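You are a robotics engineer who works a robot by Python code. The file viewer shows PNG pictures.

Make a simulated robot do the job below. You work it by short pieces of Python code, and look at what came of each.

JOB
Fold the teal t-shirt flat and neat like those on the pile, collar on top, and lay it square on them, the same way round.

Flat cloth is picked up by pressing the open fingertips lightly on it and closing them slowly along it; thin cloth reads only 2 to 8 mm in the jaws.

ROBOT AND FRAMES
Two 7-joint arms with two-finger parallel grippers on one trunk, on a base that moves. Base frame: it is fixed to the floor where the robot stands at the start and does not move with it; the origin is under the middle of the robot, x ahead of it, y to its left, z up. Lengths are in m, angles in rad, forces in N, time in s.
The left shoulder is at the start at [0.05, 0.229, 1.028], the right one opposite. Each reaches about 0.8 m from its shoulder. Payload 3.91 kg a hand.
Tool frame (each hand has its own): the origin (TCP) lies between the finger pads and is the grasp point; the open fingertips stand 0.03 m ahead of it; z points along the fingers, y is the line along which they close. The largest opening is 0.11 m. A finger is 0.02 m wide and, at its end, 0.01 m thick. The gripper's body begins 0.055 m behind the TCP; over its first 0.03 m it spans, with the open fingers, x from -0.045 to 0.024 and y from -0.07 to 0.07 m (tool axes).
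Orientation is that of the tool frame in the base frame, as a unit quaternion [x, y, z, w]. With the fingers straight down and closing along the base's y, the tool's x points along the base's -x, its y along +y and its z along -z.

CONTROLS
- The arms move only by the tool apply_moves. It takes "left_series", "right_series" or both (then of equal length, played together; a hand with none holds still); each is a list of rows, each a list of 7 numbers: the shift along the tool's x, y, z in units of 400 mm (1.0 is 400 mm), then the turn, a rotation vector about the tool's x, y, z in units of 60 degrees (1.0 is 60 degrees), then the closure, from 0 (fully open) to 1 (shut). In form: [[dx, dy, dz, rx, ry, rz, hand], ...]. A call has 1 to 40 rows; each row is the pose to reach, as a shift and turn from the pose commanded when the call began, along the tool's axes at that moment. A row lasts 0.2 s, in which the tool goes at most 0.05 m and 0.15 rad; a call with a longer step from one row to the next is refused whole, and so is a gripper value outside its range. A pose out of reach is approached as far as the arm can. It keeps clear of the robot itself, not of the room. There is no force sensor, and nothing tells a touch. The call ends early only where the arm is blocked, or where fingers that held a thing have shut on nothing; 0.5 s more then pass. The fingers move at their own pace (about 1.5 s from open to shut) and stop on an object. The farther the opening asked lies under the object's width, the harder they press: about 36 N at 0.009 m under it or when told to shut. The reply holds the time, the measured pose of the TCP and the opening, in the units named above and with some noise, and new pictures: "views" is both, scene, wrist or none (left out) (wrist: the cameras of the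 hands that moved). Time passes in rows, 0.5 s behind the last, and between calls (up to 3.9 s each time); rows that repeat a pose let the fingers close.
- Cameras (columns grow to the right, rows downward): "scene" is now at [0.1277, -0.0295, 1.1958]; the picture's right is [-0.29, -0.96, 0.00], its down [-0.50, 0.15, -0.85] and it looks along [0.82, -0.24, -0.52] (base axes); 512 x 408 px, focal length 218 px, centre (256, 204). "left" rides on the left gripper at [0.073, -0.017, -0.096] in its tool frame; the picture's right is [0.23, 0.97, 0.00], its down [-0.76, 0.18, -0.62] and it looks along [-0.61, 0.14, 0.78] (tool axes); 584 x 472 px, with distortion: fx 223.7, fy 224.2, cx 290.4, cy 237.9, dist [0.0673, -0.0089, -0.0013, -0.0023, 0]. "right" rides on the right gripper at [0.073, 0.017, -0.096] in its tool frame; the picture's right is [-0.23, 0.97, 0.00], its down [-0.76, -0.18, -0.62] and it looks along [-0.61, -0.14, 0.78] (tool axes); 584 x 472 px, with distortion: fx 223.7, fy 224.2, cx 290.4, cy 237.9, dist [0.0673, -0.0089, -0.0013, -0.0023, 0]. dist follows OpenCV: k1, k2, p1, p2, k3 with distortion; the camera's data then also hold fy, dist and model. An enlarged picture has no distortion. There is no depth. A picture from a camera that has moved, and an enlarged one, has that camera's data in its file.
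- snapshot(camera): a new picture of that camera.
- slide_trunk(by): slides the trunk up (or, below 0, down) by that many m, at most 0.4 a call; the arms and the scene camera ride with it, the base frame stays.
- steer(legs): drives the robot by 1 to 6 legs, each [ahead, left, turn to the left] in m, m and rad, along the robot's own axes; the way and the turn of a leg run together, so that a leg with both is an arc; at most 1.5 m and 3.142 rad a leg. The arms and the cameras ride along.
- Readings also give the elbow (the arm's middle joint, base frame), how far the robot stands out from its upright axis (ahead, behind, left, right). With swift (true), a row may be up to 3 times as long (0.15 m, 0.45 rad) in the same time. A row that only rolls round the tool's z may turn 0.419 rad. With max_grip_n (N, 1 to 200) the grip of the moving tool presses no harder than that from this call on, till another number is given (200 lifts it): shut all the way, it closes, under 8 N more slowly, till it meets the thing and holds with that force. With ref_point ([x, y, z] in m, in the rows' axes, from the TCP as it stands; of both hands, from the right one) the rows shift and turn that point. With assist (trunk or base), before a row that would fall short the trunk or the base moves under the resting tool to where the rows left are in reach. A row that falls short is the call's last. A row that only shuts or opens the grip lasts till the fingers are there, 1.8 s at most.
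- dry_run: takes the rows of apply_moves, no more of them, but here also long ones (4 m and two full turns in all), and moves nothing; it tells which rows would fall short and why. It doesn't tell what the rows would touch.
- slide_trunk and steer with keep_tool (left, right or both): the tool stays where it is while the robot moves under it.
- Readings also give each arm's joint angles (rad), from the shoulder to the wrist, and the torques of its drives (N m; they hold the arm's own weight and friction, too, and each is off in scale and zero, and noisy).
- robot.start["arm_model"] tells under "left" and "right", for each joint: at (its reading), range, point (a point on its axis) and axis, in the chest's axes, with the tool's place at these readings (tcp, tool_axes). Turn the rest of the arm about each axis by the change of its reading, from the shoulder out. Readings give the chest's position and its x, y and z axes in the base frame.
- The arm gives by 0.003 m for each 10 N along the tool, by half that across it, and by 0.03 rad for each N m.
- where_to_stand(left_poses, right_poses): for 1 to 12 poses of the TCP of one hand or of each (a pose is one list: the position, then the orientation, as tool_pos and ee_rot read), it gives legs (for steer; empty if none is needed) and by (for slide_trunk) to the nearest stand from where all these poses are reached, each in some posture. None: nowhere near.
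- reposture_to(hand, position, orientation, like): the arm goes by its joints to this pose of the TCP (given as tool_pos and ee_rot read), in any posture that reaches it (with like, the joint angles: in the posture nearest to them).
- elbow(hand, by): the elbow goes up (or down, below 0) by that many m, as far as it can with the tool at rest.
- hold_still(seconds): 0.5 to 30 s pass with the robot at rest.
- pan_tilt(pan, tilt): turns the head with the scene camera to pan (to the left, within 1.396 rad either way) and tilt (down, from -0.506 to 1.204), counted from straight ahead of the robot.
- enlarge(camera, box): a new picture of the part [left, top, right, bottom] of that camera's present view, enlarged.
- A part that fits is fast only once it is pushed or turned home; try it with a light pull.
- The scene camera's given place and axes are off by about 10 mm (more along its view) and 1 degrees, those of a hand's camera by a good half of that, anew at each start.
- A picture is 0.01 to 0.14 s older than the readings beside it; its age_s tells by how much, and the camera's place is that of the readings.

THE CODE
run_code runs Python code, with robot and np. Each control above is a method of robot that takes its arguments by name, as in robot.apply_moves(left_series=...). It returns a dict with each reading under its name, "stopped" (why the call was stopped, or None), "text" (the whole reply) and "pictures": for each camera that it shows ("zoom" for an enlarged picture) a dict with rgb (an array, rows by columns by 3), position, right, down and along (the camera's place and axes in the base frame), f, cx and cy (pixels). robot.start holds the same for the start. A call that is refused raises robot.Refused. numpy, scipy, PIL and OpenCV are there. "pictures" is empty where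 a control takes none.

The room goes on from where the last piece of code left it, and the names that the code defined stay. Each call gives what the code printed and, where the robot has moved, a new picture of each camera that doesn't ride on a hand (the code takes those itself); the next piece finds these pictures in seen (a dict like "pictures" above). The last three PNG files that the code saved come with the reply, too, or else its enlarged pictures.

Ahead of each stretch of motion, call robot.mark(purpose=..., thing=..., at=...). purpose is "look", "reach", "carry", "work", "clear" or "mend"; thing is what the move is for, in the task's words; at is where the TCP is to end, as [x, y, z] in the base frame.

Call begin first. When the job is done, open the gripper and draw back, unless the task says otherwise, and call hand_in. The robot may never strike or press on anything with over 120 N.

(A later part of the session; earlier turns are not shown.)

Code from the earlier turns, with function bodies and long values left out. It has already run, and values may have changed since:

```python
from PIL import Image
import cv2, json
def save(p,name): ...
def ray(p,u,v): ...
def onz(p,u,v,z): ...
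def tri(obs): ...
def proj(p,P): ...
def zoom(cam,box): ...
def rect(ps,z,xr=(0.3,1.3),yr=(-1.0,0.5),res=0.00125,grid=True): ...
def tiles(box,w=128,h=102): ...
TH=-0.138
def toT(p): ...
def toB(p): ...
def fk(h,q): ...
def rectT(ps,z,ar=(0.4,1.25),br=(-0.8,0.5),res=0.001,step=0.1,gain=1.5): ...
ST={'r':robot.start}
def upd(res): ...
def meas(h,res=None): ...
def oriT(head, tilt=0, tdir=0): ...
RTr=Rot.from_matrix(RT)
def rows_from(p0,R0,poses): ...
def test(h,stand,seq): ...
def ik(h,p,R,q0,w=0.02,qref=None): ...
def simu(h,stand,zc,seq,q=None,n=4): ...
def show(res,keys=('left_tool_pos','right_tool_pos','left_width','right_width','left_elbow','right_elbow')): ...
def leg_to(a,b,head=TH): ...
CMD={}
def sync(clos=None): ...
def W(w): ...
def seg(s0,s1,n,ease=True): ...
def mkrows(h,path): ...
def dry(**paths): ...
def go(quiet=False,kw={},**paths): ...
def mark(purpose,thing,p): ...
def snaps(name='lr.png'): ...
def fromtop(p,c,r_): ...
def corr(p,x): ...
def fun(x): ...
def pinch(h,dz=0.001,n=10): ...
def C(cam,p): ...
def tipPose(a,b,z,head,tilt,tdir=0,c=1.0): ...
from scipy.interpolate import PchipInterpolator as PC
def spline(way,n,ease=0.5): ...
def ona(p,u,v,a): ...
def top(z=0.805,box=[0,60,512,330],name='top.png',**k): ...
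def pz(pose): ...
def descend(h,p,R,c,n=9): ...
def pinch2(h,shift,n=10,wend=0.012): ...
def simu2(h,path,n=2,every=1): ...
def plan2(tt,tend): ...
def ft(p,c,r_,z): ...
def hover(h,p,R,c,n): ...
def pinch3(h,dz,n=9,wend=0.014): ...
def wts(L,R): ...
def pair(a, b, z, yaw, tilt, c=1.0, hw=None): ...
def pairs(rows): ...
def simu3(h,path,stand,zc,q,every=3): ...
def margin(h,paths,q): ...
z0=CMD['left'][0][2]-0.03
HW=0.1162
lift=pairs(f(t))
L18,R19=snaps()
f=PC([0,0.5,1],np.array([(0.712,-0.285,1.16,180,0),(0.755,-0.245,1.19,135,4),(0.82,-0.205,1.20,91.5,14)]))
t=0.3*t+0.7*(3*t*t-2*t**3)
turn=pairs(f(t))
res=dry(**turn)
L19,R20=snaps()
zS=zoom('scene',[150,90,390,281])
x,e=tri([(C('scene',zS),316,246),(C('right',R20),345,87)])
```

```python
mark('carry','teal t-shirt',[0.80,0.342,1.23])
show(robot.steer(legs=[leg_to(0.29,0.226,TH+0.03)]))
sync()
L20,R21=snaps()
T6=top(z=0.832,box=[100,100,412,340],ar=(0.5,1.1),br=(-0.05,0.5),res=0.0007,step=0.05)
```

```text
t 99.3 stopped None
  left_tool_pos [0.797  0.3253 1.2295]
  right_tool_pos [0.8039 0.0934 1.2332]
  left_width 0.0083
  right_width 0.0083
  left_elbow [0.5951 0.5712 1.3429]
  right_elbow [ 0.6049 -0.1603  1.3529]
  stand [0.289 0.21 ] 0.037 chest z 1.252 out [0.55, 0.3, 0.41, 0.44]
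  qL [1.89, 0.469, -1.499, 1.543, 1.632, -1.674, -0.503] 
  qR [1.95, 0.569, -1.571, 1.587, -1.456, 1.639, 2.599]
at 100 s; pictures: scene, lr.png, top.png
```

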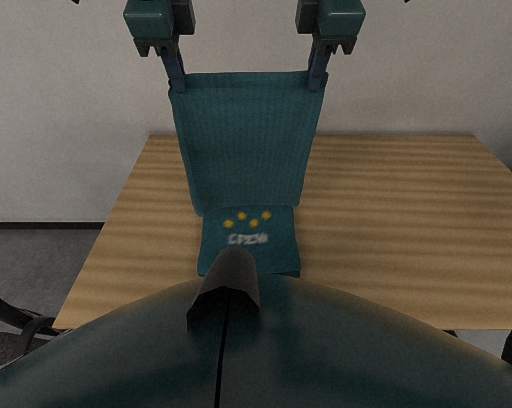

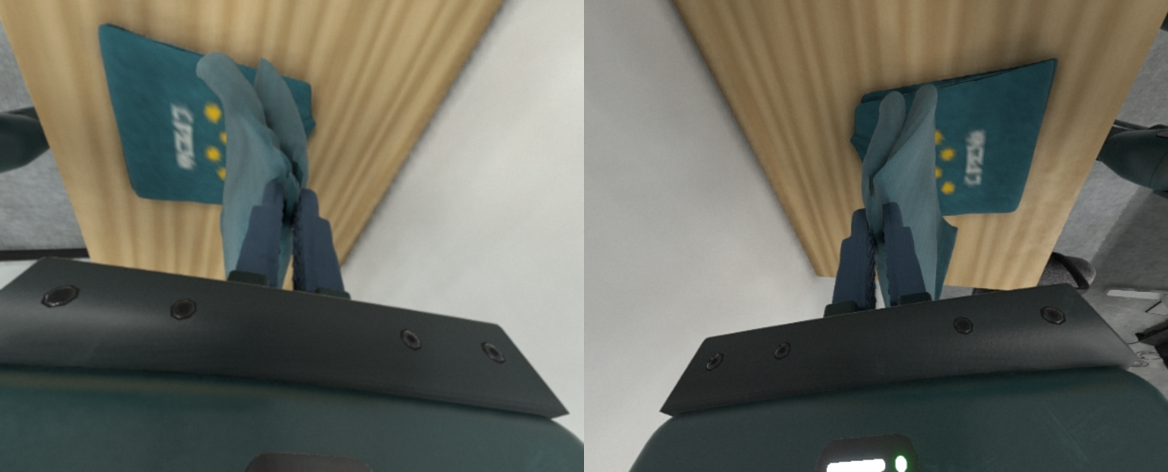

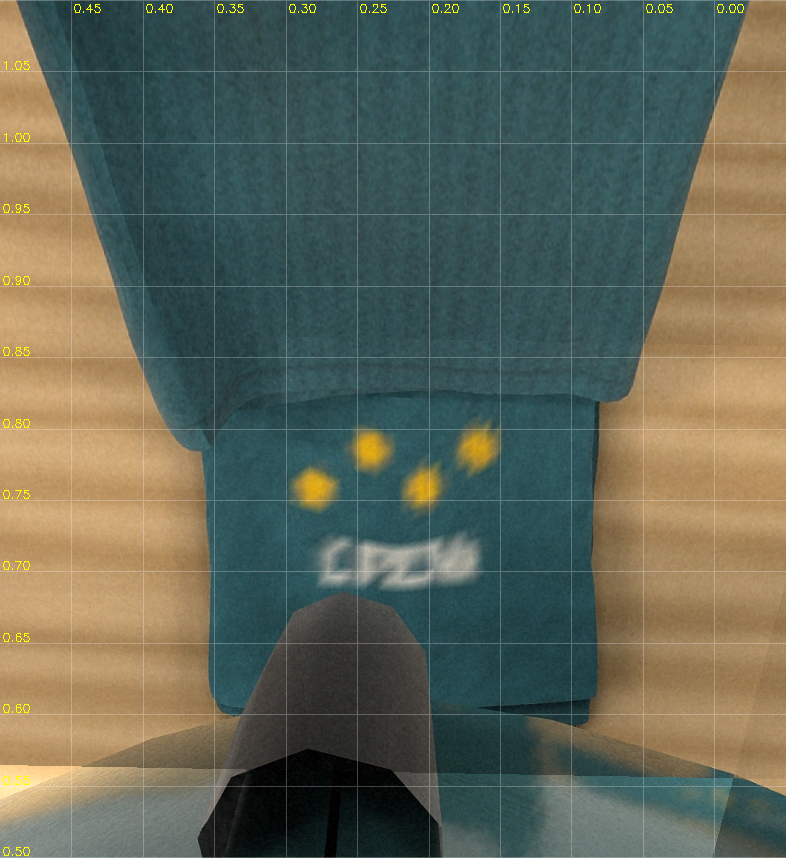

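```python
YAW=91.5
def bb(x): return 0.219+0.026*(x-0.61)
ZP=0.834
mid=(np.array(CMD['left'][0])+CMD['right'][0])/2+CMD['left'][1].apply([0,0,0.03]);print(mid)
way=np.array([(mid[0],mid[1],mid[2]-0.001,91.8,14),(0.92,0.225,1.19,YAW,26),(0.995,bb(1.0),1.168,YAW,34),(1.005,bb(1.0),ZP+0.307,YAW,35)])
out=pairs(spline(way,14,ease=0.8))
way=np.array([(x,bb(x),ZP+h,YAW,t) for x,h,t in [(1.005,0.307,35),(0.965,0.296,34),(0.90,0.244,30),(0.82,0.171,26)]])
lay1=pairs(spline(way,16,ease=0.6))
res=dry(**{h:out[h]+lay1[h] for h in out})
simu2('right',out['right']+lay1['right'],n=1,every=5);simu2('left',out['left']+lay1['left'],n=1,every=5)
```

```text
[0.80787895 0.20953846 1.20228222]
every row is in reach
r 5 [0.867 0.104 1.228] err 0.000 0.000 [ 1.92  0.47 -1.61  1.4  -1.59  1.53  2.51] elbow [ 0.619 -0.133  1.348]
r 10 [0.969 0.112 1.204] err 0.000 0.000 [ 1.82  0.32 -1.65  1.05 -1.76  1.27  2.36] elbow [ 0.641 -0.085  1.326]
r 15 [0.983 0.112 1.167] err 0.000 0.000 [ 1.76  0.31 -1.69  1.05 -1.82  1.17  2.39] elbow [ 0.645 -0.084  1.307]
r 20 [0.921 0.111 1.138] err 0.000 0.000 [ 1.76  0.46 -1.72  1.4  -1.87  1.22  2.6 ] elbow [ 0.633 -0.127  1.304]
r 25 [0.854 0.109 1.077] err 0.000 0.000 [ 1.71  0.56 -1.77  1.68 -1.94  1.24  2.8 ] elbow [ 0.623 -0.156  1.285]
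r 30 [0.81  0.108 1.035] err 0.000 0.000 [ 1.65  0.6  -1.82  1.83 -2.01  1.23  2.93] elbow [ 0.619 -0.168  1.269]
l 5 [0.861 0.336 1.224] err 0.000 0.000 [ 1.86  0.43 -1.54  1.37  1.5  -1.56 -0.63] elbow [0.603 0.559 1.336]
l 10 [0.963 0.345 1.201] err 0.000 0.000 [ 1.78  0.29 -1.59  1.03  1.33 -1.29 -0.81] elbow [0.623 0.52  1.315]
l 15 [0.977 0.345 1.164] err 0.000 0.000 [ 1.72  0.29 -1.62  1.02  1.28 -1.19 -0.78] elbow [0.626 0.518 1.296]
l 20 [0.915 0.343 1.135] err 0.000 0.000 [ 1.71  0.44 -1.65  1.38  1.23 -1.25 -0.57] elbow [0.611 0.563 1.291]
l 25 [0.848 0.341 1.073] err 0.000 0.000 [ 1.64  0.54 -1.7   1.66  1.17 -1.27 -0.38] elbow [0.599 0.592 1.269]
l 30 [0.804 0.34  1.031] err 0.000 0.000 [ 1.58  0.59 -1.75  1.82  1.1  -1.27 -0.25] elbow [0.592 0.605 1.252]
at 100 s; pictures: scene
```

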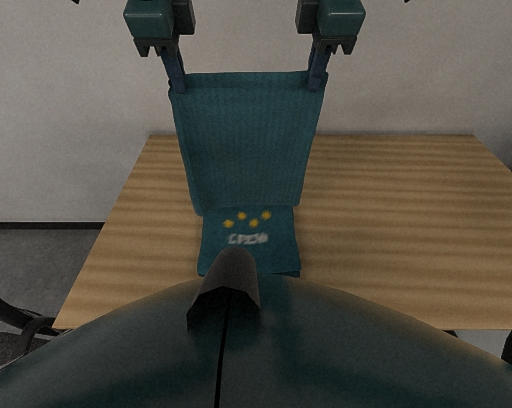

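```python
mark('carry','teal t-shirt',out['left'][-1][0])
go(**out)
L21,R22=snaps()
zS=zoom('scene',[170,110,330,237]);save(zS,'a.png')
```

```text
t 104.1 stopped None
  left_tool_pos [0.9846 0.3438 1.1647]
  right_tool_pos [0.9907 0.1118 1.1681]
  left_width 0.0081
  right_width 0.0083
  left_elbow [0.6287 0.5092 1.291 ]
  right_elbow [ 0.648  -0.0776  1.3033]
  stand [0.289 0.21 ] 0.037 chest z 1.2516 out [0.73, 0.3, 0.35, 0.36]
  qL [1.702, 0.26, -1.58, 0.96, 1.257, -1.201, -0.817] 
  qR [1.745, 0.29, -1.656, 0.993, -1.829, 1.18, 2.354]
   left err mm [-0.2 -1.  -0.4] rot [-0.002  0.004  0.004] w 0.0081 tau [18.8, 0.62, 4.53, -0.49, -0.51, 0.31, -0.02]
   right err mm [-0.1 -0.8 -0.5] rot [-0.002  0.002 -0.   ] w 0.0083 tau [12.44, 1.02, 3.69, -2.43, -0.21, -0.33, -0.07]
at 105 s; pictures: scene, lr.png, a.png
```

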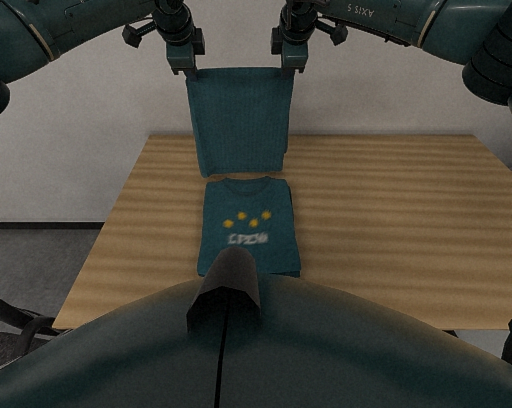

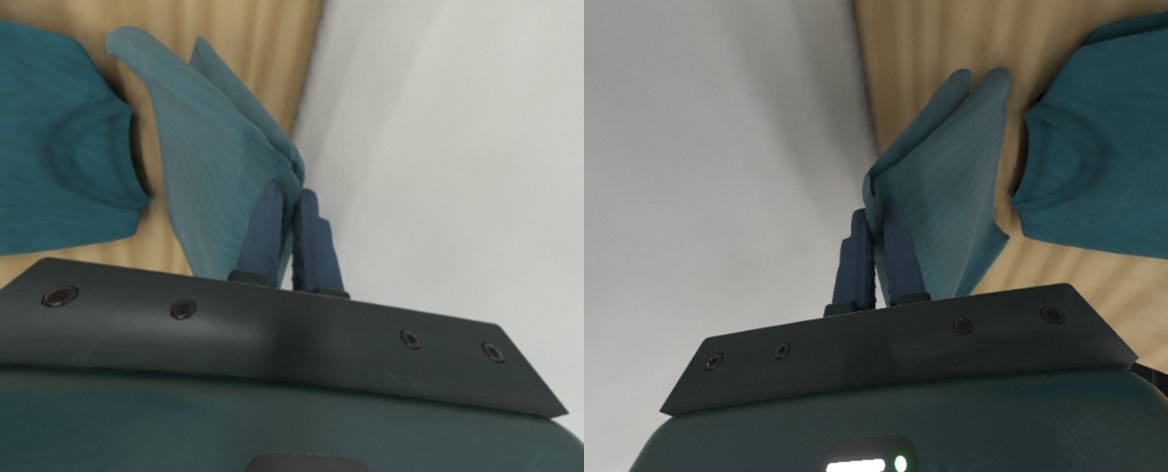

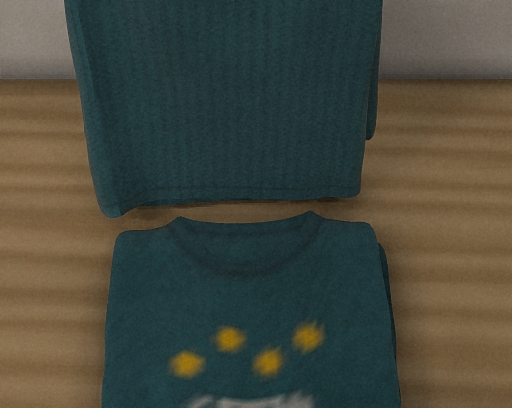

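```python
x,e=tri([(C('scene',zS),115,218),(C('left',L21),108,50),(C('right',R22),424,237)]);print('hem L',toT(x).round(3),e)
way=np.array([(x,bb(x),ZP+h,YAW,t) for x,h,t in [(1.005,0.307,35),(0.992,0.291,35),(0.955,0.279,33),(0.89,0.236,30),(0.82,0.172,26)]])
lay1=pairs(spline(way,18,ease=0.6))
res=dry(**lay1)
if 'every row' in res['text']:
    mark('carry','teal t-shirt, lay it on the pile',lay1['left'][-1][0])
    go(**lay1)
L22,R23=snaps()
```

```text
hem L [0.951 0.364 0.831] [0.0068, 0.0055, 0.0042]
every row is in reach
t 109.0 stopped None
  left_tool_pos [0.8027 0.3395 1.0327]
  right_tool_pos [0.8096 0.1077 1.0359]
  left_width 0.0081
  right_width 0.0083
  left_elbow [0.5914 0.6051 1.2509]
  right_elbow [ 0.619  -0.1686  1.2681]
  stand [0.289 0.21 ] 0.037 chest z 1.252 out [0.55, 0.3, 0.45, 0.45]
  qL [1.581, 0.593, -1.738, 1.822, 1.089, -1.274, -0.25] 
  qR [1.648, 0.6, -1.81, 1.84, -2.019, 1.241, 2.936]
   left err mm [-1.1 -0.8  0.2] rot [-0.    -0.004 -0.   ] w 0.0081 tau [13.95, 0.62, 5.67, -0.06, -0.45, -0.15, -0.02]
   right err mm [-0.3 -0.3 -0.1] rot [ 0.    -0.006 -0.   ] w 0.0083 tau [8.95, 1.44, 4.11, -1.51, -0.19, -0.06, 0.0]
at 109 s; pictures: scene, lr.png
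```

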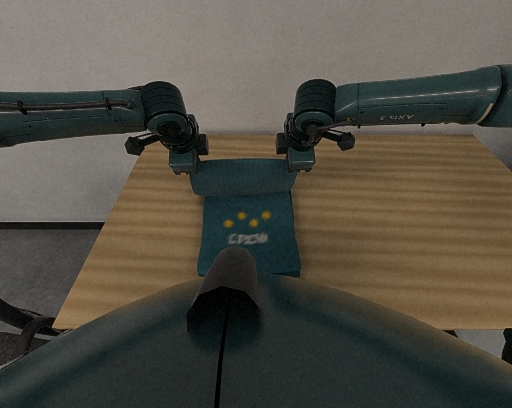

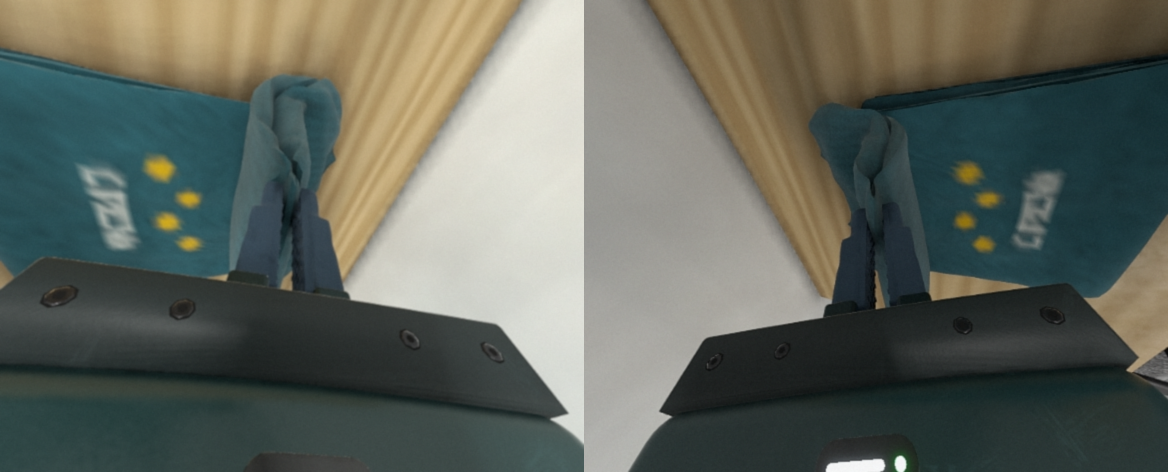

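```python
def lay2(te,xe=0.624,he=0.023,n=16):
    way=np.array([(x,bb(x),ZP+h,YAW,t) for x,h,t in [(0.82,0.172,26),(0.74,0.102,28),(0.69,0.064,te-3),(0.655,0.038,te-1),(xe,he,te)]])
    return pairs(spline(way,n,ease=0.6))
q0={h:np.array(ST['r'][h+'_joint angles']) for h in ('left','right')}
for sa,sb,zc in [(0.16,0.21,1.252),(0.12,0.22,1.252),(0.12,0.27,1.252),(0.12,0.22,1.17)]:
    for te in (30,36):
        P=lay2(te,n=8);cur={h:[CMD[h]]*2 for h in CMD}
        print(sa,sb,zc,te,[ (lambda r_:(r_[0],r_[1],r_[2].round(2)))(margin(h,[(cur[h]+P[h],(sa,sb,0.037),zc)],q0[h])) for h in ['right']])
```

```text
0.16 0.21 1.252 30 [((0.02, 7), 0.0, array([ 0.94,  0.66, -1.52,  1.94, -2.68,  1.33,  2.98]))]
0.16 0.21 1.252 36 [((0.02, 7), 0.002, array([ 0.84,  0.67, -1.46,  1.97, -2.84,  1.34,  2.98]))]
0.12 0.22 1.252 30 [((0.02, 7), 0.0, array([ 1.1 ,  0.65, -1.64,  1.81, -2.57,  1.19,  2.98]))]
0.12 0.22 1.252 36 [((0.02, 7), 0.0, array([ 0.95,  0.66, -1.53,  1.85, -2.77,  1.23,  2.98]))]
0.12 0.27 1.252 30 [((0.02, 7), 0.0, array([ 1.18,  0.78, -1.76,  1.85, -2.54,  1.08,  2.98]))]
0.12 0.27 1.252 36 [((0.02, 7), 0.0, array([ 1.  ,  0.81, -1.59,  1.9 , -2.74,  1.12,  2.98]))]
0.12 0.22 1.17 30 [((0.02, 7), 0.0, array([ 1.3 ,  0.7 , -1.65,  1.95, -2.38,  1.3 ,  2.98]))]
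0.12 0.22 1.17 36 [((0.02, 7), 0.0, array([ 1.15,  0.71, -1.54,  2.01, -2.58,  1.35,  2.98]))]
at 109 s; pictures: none, as the robot has not moved
```

```python
mark('carry','teal t-shirt, lay it on the pile',CMD['left'][0])
old={h:CMD[h] for h in CMD}
show(robot.steer(legs=[leg_to(0.13,0.225,TH+0.03)],keep_tool='both'))
for h in CMD:
    p,R=meas(h);print(h,((toT(p)-old[h][0])*1000).round(1),((RTr.inv()*R)*old[h][1].inv()).as_rotvec().round(3))
sync()
for te in (30,34):
    P=lay2(te);dry(**P)
T7=top(z=0.832,box=[150,100,362,260],ar=(0.5,1.1),br=(-0.05,0.5),res=0.0007,step=0.05)
```

```text
t 112.9 stopped None
  left_tool_pos [0.8087 0.3382 1.0325]
  right_tool_pos [0.8132 0.1067 1.036 ]
  left_width 0.0081
  right_width 0.0083
  left_elbow [0.4813 0.5102 1.234 ]
  right_elbow [ 0.4916 -0.0728  1.2471]
  stand [0.133 0.222] 0.025 chest z 1.2514 out [0.71, 0.3, 0.34, 0.37]
  qL [1.52, 0.216, -1.655, 0.93, 1.265, -1.133, -0.771] 
  qR [1.567, 0.318, -1.733, 1.007, -1.806, 1.096, 2.363]
left [ 4.9 -2.1  0. ] [ 0.001  0.001 -0.001]
right [ 3.3 -1.3  0. ] [ 0.     0.001 -0.009]
every row is in reach
every row is in reach
at 113 s; pictures: scene, top.png
```

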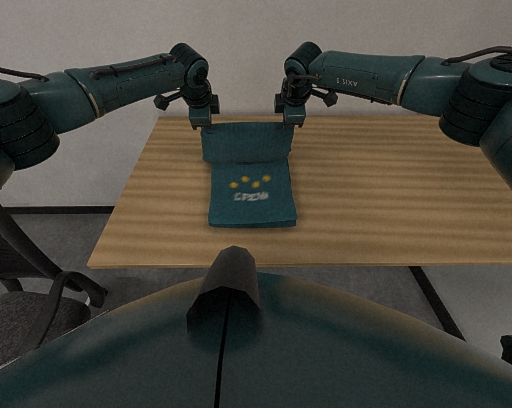

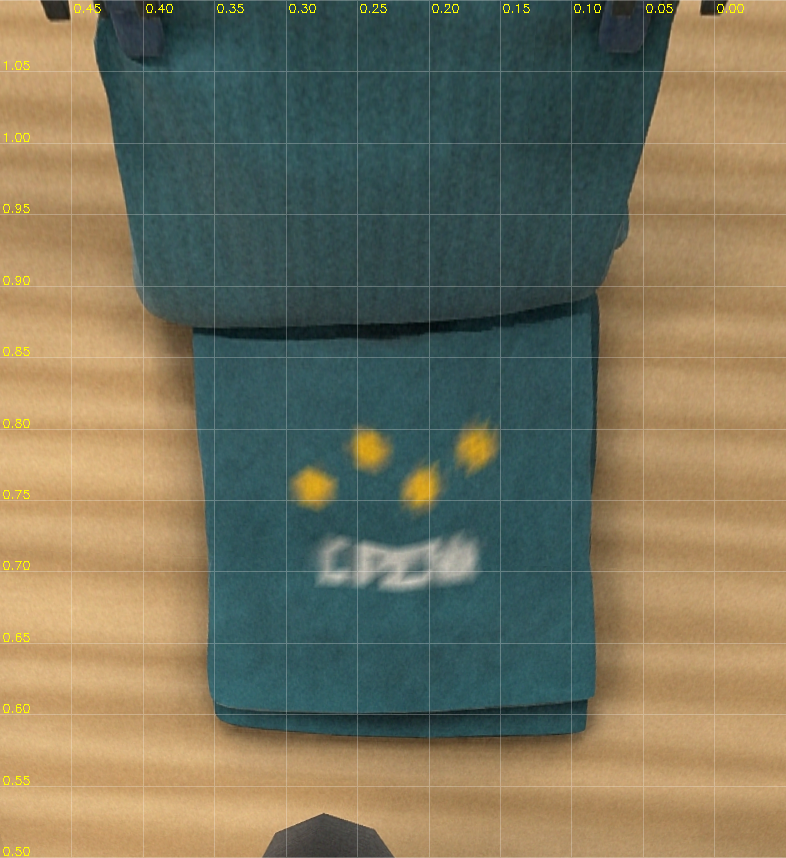

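```python
P=lay2(34,xe=0.627,he=0.025,n=18)
res=dry(**P)
if 'every row' in res['text']:
    mark('carry','teal t-shirt, lay it on the pile',P['left'][-1][0])
    go(**P)
L23,R24=snaps()
T8=top(z=0.85,box=[150,100,362,260],ar=(0.5,1.1),br=(-0.05,0.5),res=0.0007,step=0.05)
```

```text
every row is in reach
t 117.2 stopped None
  left_tool_pos [0.6071 0.3351 0.883 ]
  right_tool_pos [0.6127 0.1031 0.8876]
  left_width 0.0083
  right_width 0.0083
  left_elbow [0.4344 0.6006 1.1601]
  right_elbow [ 0.4041 -0.1752  1.1069]
  stand [0.133 0.222] 0.025 chest z 1.2509 out [0.51, 0.3, 0.43, 0.46]
  qL [1.26, 0.525, -1.899, 1.82, 0.522, -1.175, 0.096] 
  qR [0.965, 0.672, -1.525, 1.876, -2.712, 1.248, 2.957]
   left err mm [-0.1 -0.1 -0.4] rot [ 0.004  0.003 -0.004] w 0.0083 tau [13.32, 0.97, 4.93, 1.79, -0.33, -0.37, -0.04]
   right err mm [-0.5  0.2  0.7] rot [-0.001  0.005  0.003] w 0.0083 tau [7.41, 2.45, 3.38, 2.67, -0.14, -0.09, 0.01]
at 117 s; pictures: scene, lr.png, top.png
```

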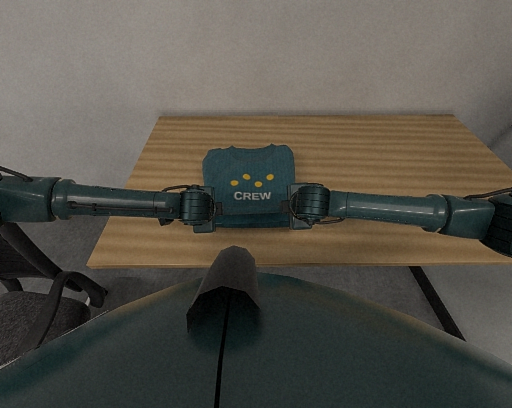

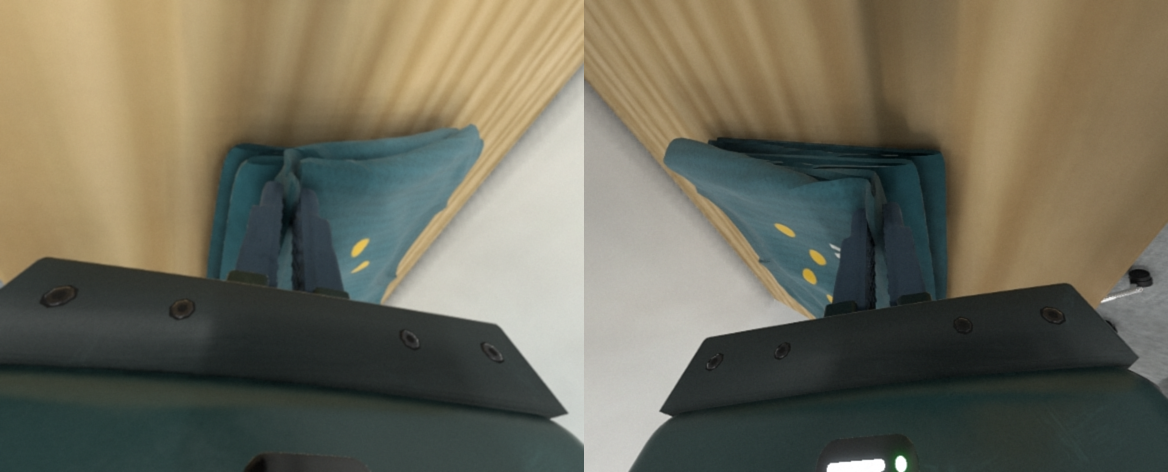

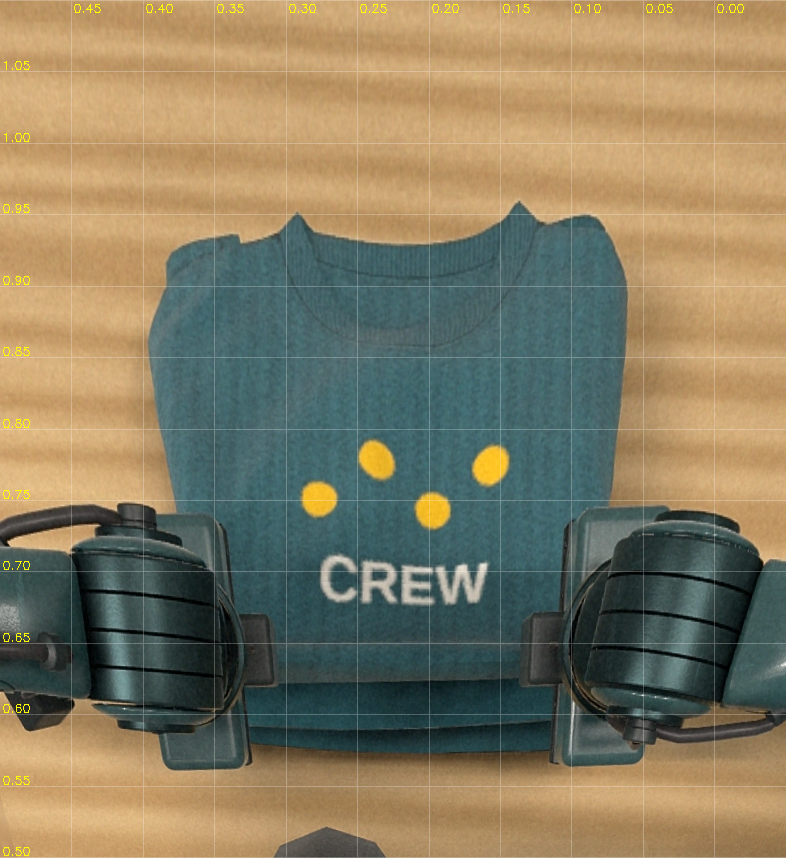

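```python
zL=zoom('left',[200,80,510,330]);zR=zoom('right',[70,90,380,340]);zS=zoom('scene',[190,132,310,228])
save(zL,'a.png');save(zR,'b.png');save(zS,'c.png')
```

```text
at 117 s; pictures: a.png, b.png, c.png
```

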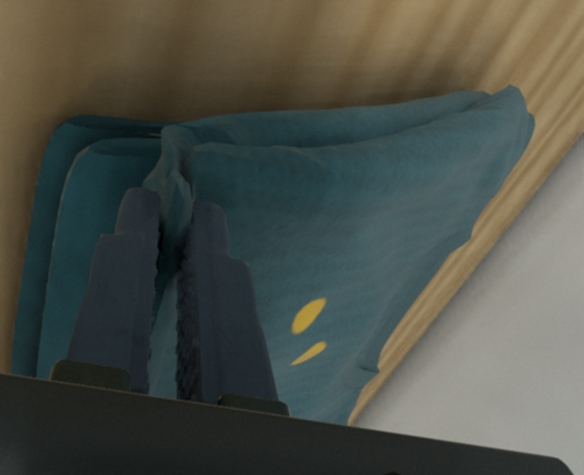

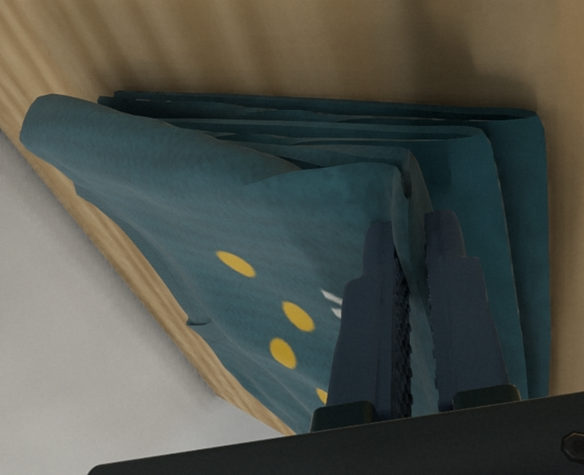

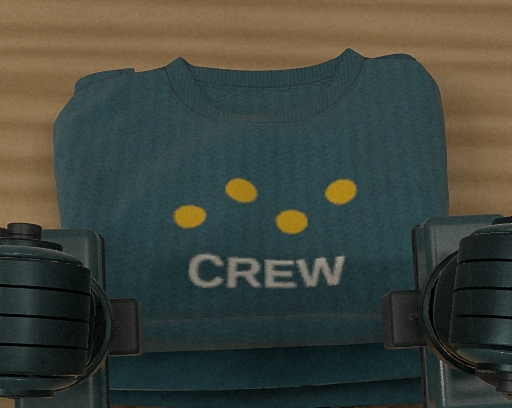

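```python
s_,l_,r_=C('scene',zS),C('left',zL),C('right',zR)
for n,ob in dict(d1=[(s_,190,216),(l_,309,315),(r_,322,396)],d2=[(s_,240,190),(r_,283,352)],d3=[(s_,291,221),(r_,298,316)],d4=[(s_,341,192),(r_,236,263)],
  tL=[(s_,181,57),(l_,471,238),(r_,187,322)],tR=[(s_,349,48),(l_,378,371),(r_,75,185)],
  shR=[(s_,438,85),(r_,35,100)],shL=[(s_,56,120),(l_,515,87)]).items():
    x,e=tri(ob);print(n,toT(x).round(3),e)
for z in (0.84,0.85,0.86):
    print(z,'R edge',[toT(onz(r_,u,v,z))[:2].round(3).tolist() for u,v in [(50,95),(160,125),(270,160),(390,162)]])
    print(z,'L edge',[toT(onz(l_,u,v,z))[:2].round(3).tolist() for u,v in [(512,86),(470,91),(360,106),(260,111),(175,125)]])
```

```text
d1 [0.741 0.268 0.86 ] [0.0074, 0.0052, 0.0044]
d2 [0.775 0.238 0.853] [0.0001, 0.0001]
d3 [0.747 0.198 0.846] [0.0005, 0.0005]
d4 [0.773 0.157 0.852] [0.0004, 0.0004]
tL [0.953 0.285 0.848] [0.0063, 0.0047, 0.0042]
tR [0.95  0.129 0.856] [0.009, 0.005, 0.0063]
shR [0.903 0.06  0.853] [0.0021, 0.0021]
shL [0.874 0.394 0.842] [0.0038, 0.0038]
0.84 R edge [[0.919, 0.06], [0.797, 0.077], [0.715, 0.091], [0.645, 0.087]]
0.84 L edge [[0.868, 0.391], [0.819, 0.385], [0.726, 0.371], [0.666, 0.366], [0.63, 0.36]]
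0.85 R edge [[0.886, 0.057], [0.775, 0.072], [0.7, 0.085], [0.637, 0.081]]
0.85 L edge [[0.839, 0.392], [0.795, 0.386], [0.71, 0.374], [0.655, 0.369], [0.622, 0.363]]
0.86 R edge [[0.854, 0.054], [0.753, 0.068], [0.686, 0.079], [0.628, 0.075]]
0.86 L edge [[0.811, 0.393], [0.771, 0.388], [0.694, 0.377], [0.644, 0.372], [0.614, 0.367]]
at 117 s; pictures: none, as the robot has not moved
```

```python
def crop(p,box,s=4): return cv2.resize(p['rgb'][box[1]:box[3],box[0]:box[2]],None,fx=s,fy=s,interpolation=cv2.INTER_CUBIC)
Image.fromarray(np.vstack([np.hstack([crop(p,(180,40,350,200),2) for p in (L18,L19,L20)]),np.hstack([crop(p,(230,70,400,230),2) for p in (R19,R20,R21)])])).save('a.png')
for n,L,R,ul,ur,z in [('lift',L18,R19,(303,73),(270,103),0.865),('turn',L19,R20,(265,60),(309,93),0.905),('drive',L20,R21,(263,59),(309,93),0.905),('out',L21,R22,(198,37),(378,70),0.845)]:
    a=toT(onz(C('left',L),*ul,z));b=toT(onz(C('right',R),*ur,z));print(n,'collar half',a.round(3),b.round(3),np.linalg.norm(a-b).round(3))
for n,L,R,ul,ur,z in [('lift',L18,R19,(259,64),(304,94),0.85),('turn',L19,R20,(222,56),(344,85),0.89),('out',L21,R22,(125,27),(417,68),0.83)]:
    a=toT(onz(C('left',L),*ul,z));b=toT(onz(C('right',R),*ur,z));print(n,'hem half',a.round(3),b.round(3),np.linalg.norm(a-b).round(3))
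```

```text
lift collar half [ 0.549 -0.277  0.865] [ 0.856 -0.262  0.865] 0.307
turn collar half [ 0.84  -0.038  0.905] [ 0.855 -0.348  0.905] 0.31
drive collar half [0.825 0.376 0.905] [0.845 0.067 0.905] 0.31
out collar half [1.044 0.397 0.845] [1.051 0.078 0.845] 0.319
lift hem half [ 0.555 -0.343  0.85 ] [ 0.854 -0.318  0.85 ] 0.3
turn hem half [ 0.782 -0.05   0.89 ] [ 0.803 -0.346  0.89 ] 0.297
out hem half [0.969 0.384 0.83 ] [1.006 0.086 0.83 ] 0.3
at 117 s; pictures: a.png
```

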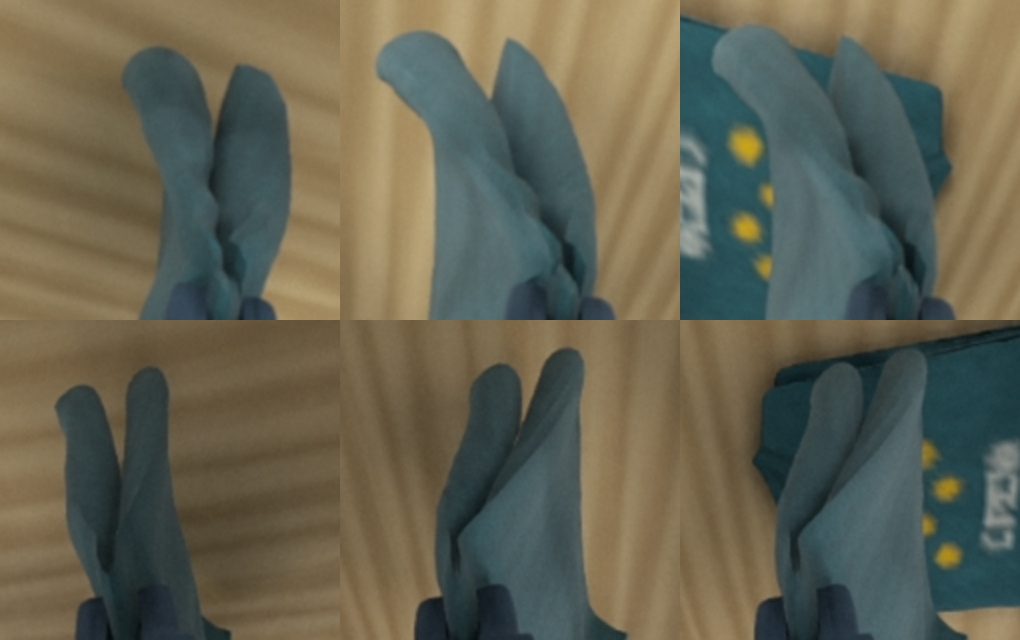

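```python
xe=0.627;z0=ZP+0.025
way=np.array([(xe,bb(xe),z0+0.001,YAW,34,W(0.028),HW),(xe-0.018,bb(xe),z0+0.011,YAW,31,W(0.032),HW),(xe-0.036,bb(xe),z0+0.035,YAW,24,W(0.04),HW),(xe-0.05,bb(xe),z0+0.10,YAW,12,W(0.075),HW+0.03),(0.57,bb(xe),1.04,YAW,4,0.0,0.22)])
f=PC([0,3,6,10,16],way)
rel=pairs(np.vstack([way[:1],f(np.arange(1,17))]))
res=dry(**rel)
if 'every row' in res['text']:
    mark('clear','teal t-shirt',rel['left'][-1][0])
    go(**rel)
    L24,R25=snaps()
    T9=top(z=0.852,box=[150,100,362,260],ar=(0.5,1.1),br=(-0.05,0.5),res=0.0007,step=0.05)
    zS=zoom('scene',[185,132,321,240]);save(zS,'c.png')
```

```text
every row is in reach
t 121.7 stopped None
  left_tool_pos [0.5621 0.4398 1.069 ]
  right_tool_pos [ 5.7280e-01 -2.0000e-04  1.0736e+00]
  left_width 0.1096
  right_width 0.1098
  left_elbow [0.3801 0.6887 1.265 ]
  right_elbow [ 0.3857 -0.2403  1.209 ]
  stand [0.133 0.222] 0.025 chest z 1.2509 out [0.51, 0.3, 0.52, 0.54]
  qL [1.646, 0.892, -1.637, 1.963, 1.55, -1.511, -0.504] 
  qR [1.316, 0.953, -1.218, 1.969, -1.71, 1.717, 2.541]
   left err mm [-0.   0.5 -0.4] rot [-0.     0.    -0.006] w 0.1096 tau [11.94, -0.39, 5.41, -0.29, -0.11, -0.05, 0.0]
   right err mm [-0.9  0.3  0.7] rot [0.002 0.001 0.004] w 0.1098 tau [7.12, 1.75, 3.95, -0.05, 0.06, -0.08, 0.02]
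at 122 s; pictures: scene, lr.png, top.png, c.png
```

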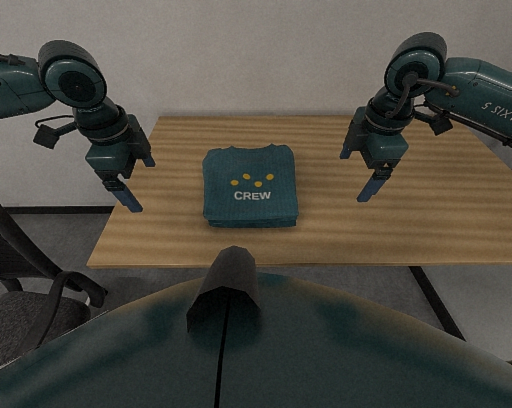

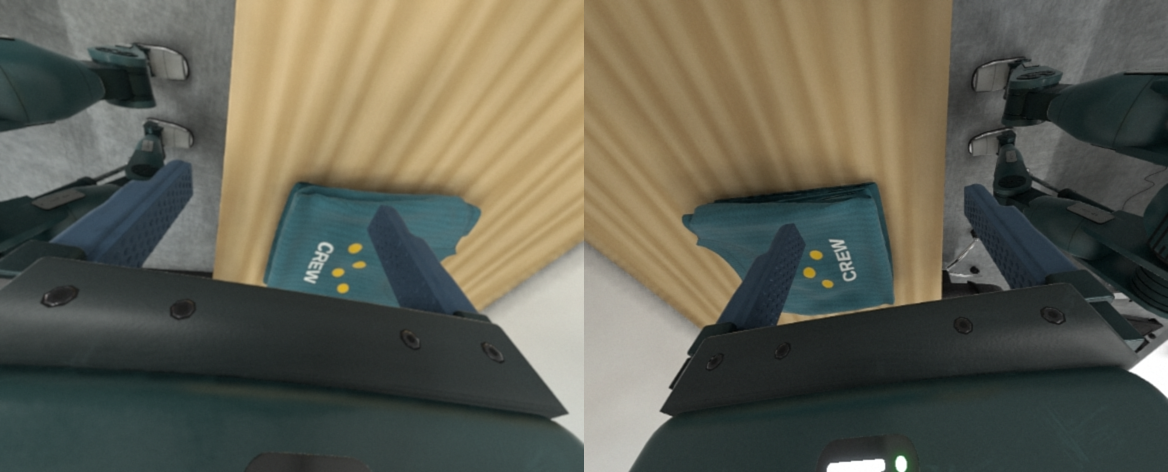

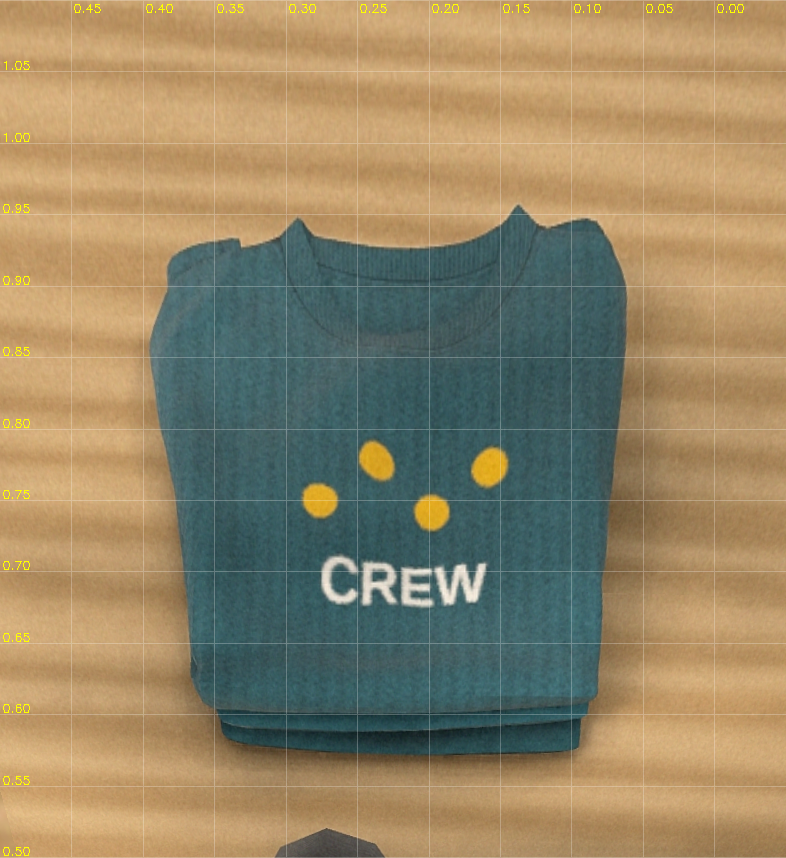

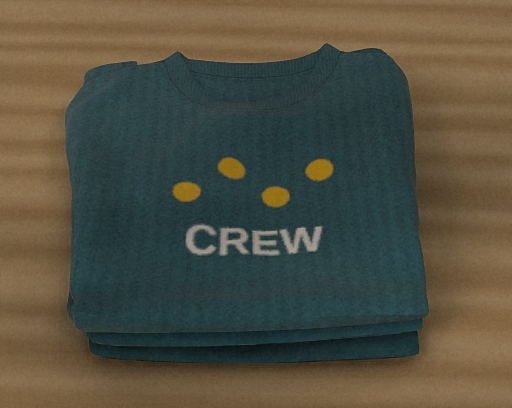

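```python
zL=zoom('left',[255,140,495,334]);zR=zoom('right',[85,145,325,339])
save(zL,'a.png');save(zR,'b.png')
# outline of the shirt in the rectified scene view
im=rectT(T9,0.852,ar=(0.5,1.1),br=(-0.05,0.5),res=0.001,step=10,gain=1.0).astype(int)
m=(im[...,2]>im[...,0]+5)
for a in np.arange(0.62,0.94,0.03):
    row=m[int((1.1-a)/0.001)];idx=np.where(row)[0]
    if len(idx): print('a %.2f  left %.3f right %.3f width %.3f'%(a,0.5-idx.min()*0.001,0.5-idx.max()*0.001,(idx.max()-idx.min())*0.001))
```

```text
a 0.62  left 0.363 right 0.083 width 0.280
a 0.65  left 0.366 right 0.081 width 0.285
a 0.68  left 0.368 right 0.080 width 0.288
a 0.71  left 0.372 right 0.078 width 0.294
a 0.74  left 0.375 right 0.075 width 0.300
a 0.77  left 0.380 right 0.072 width 0.308
a 0.80  left 0.387 right 0.070 width 0.317
a 0.83  left 0.391 right 0.066 width 0.325
a 0.86  left 0.394 right 0.064 width 0.330
a 0.89  left 0.384 right 0.064 width 0.320
a 0.92  left 0.376 right 0.071 width 0.305
at 122 s; pictures: a.png, b.png
```

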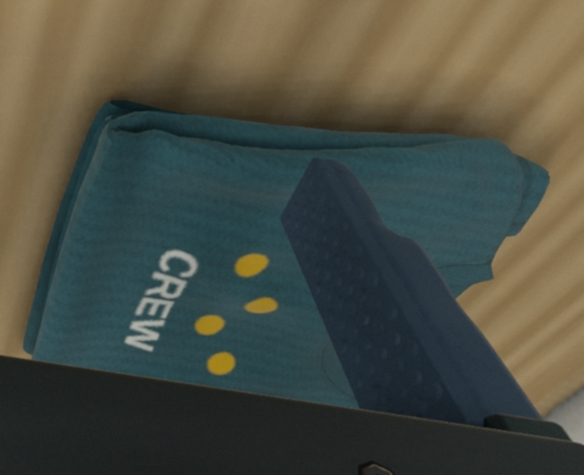

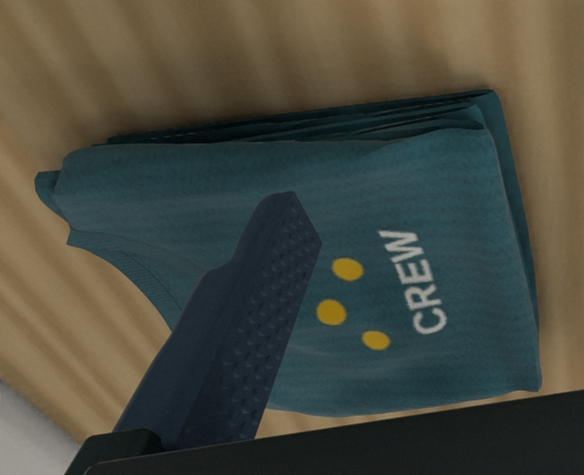

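Request:
hand_in()

```text
Handed in.
```

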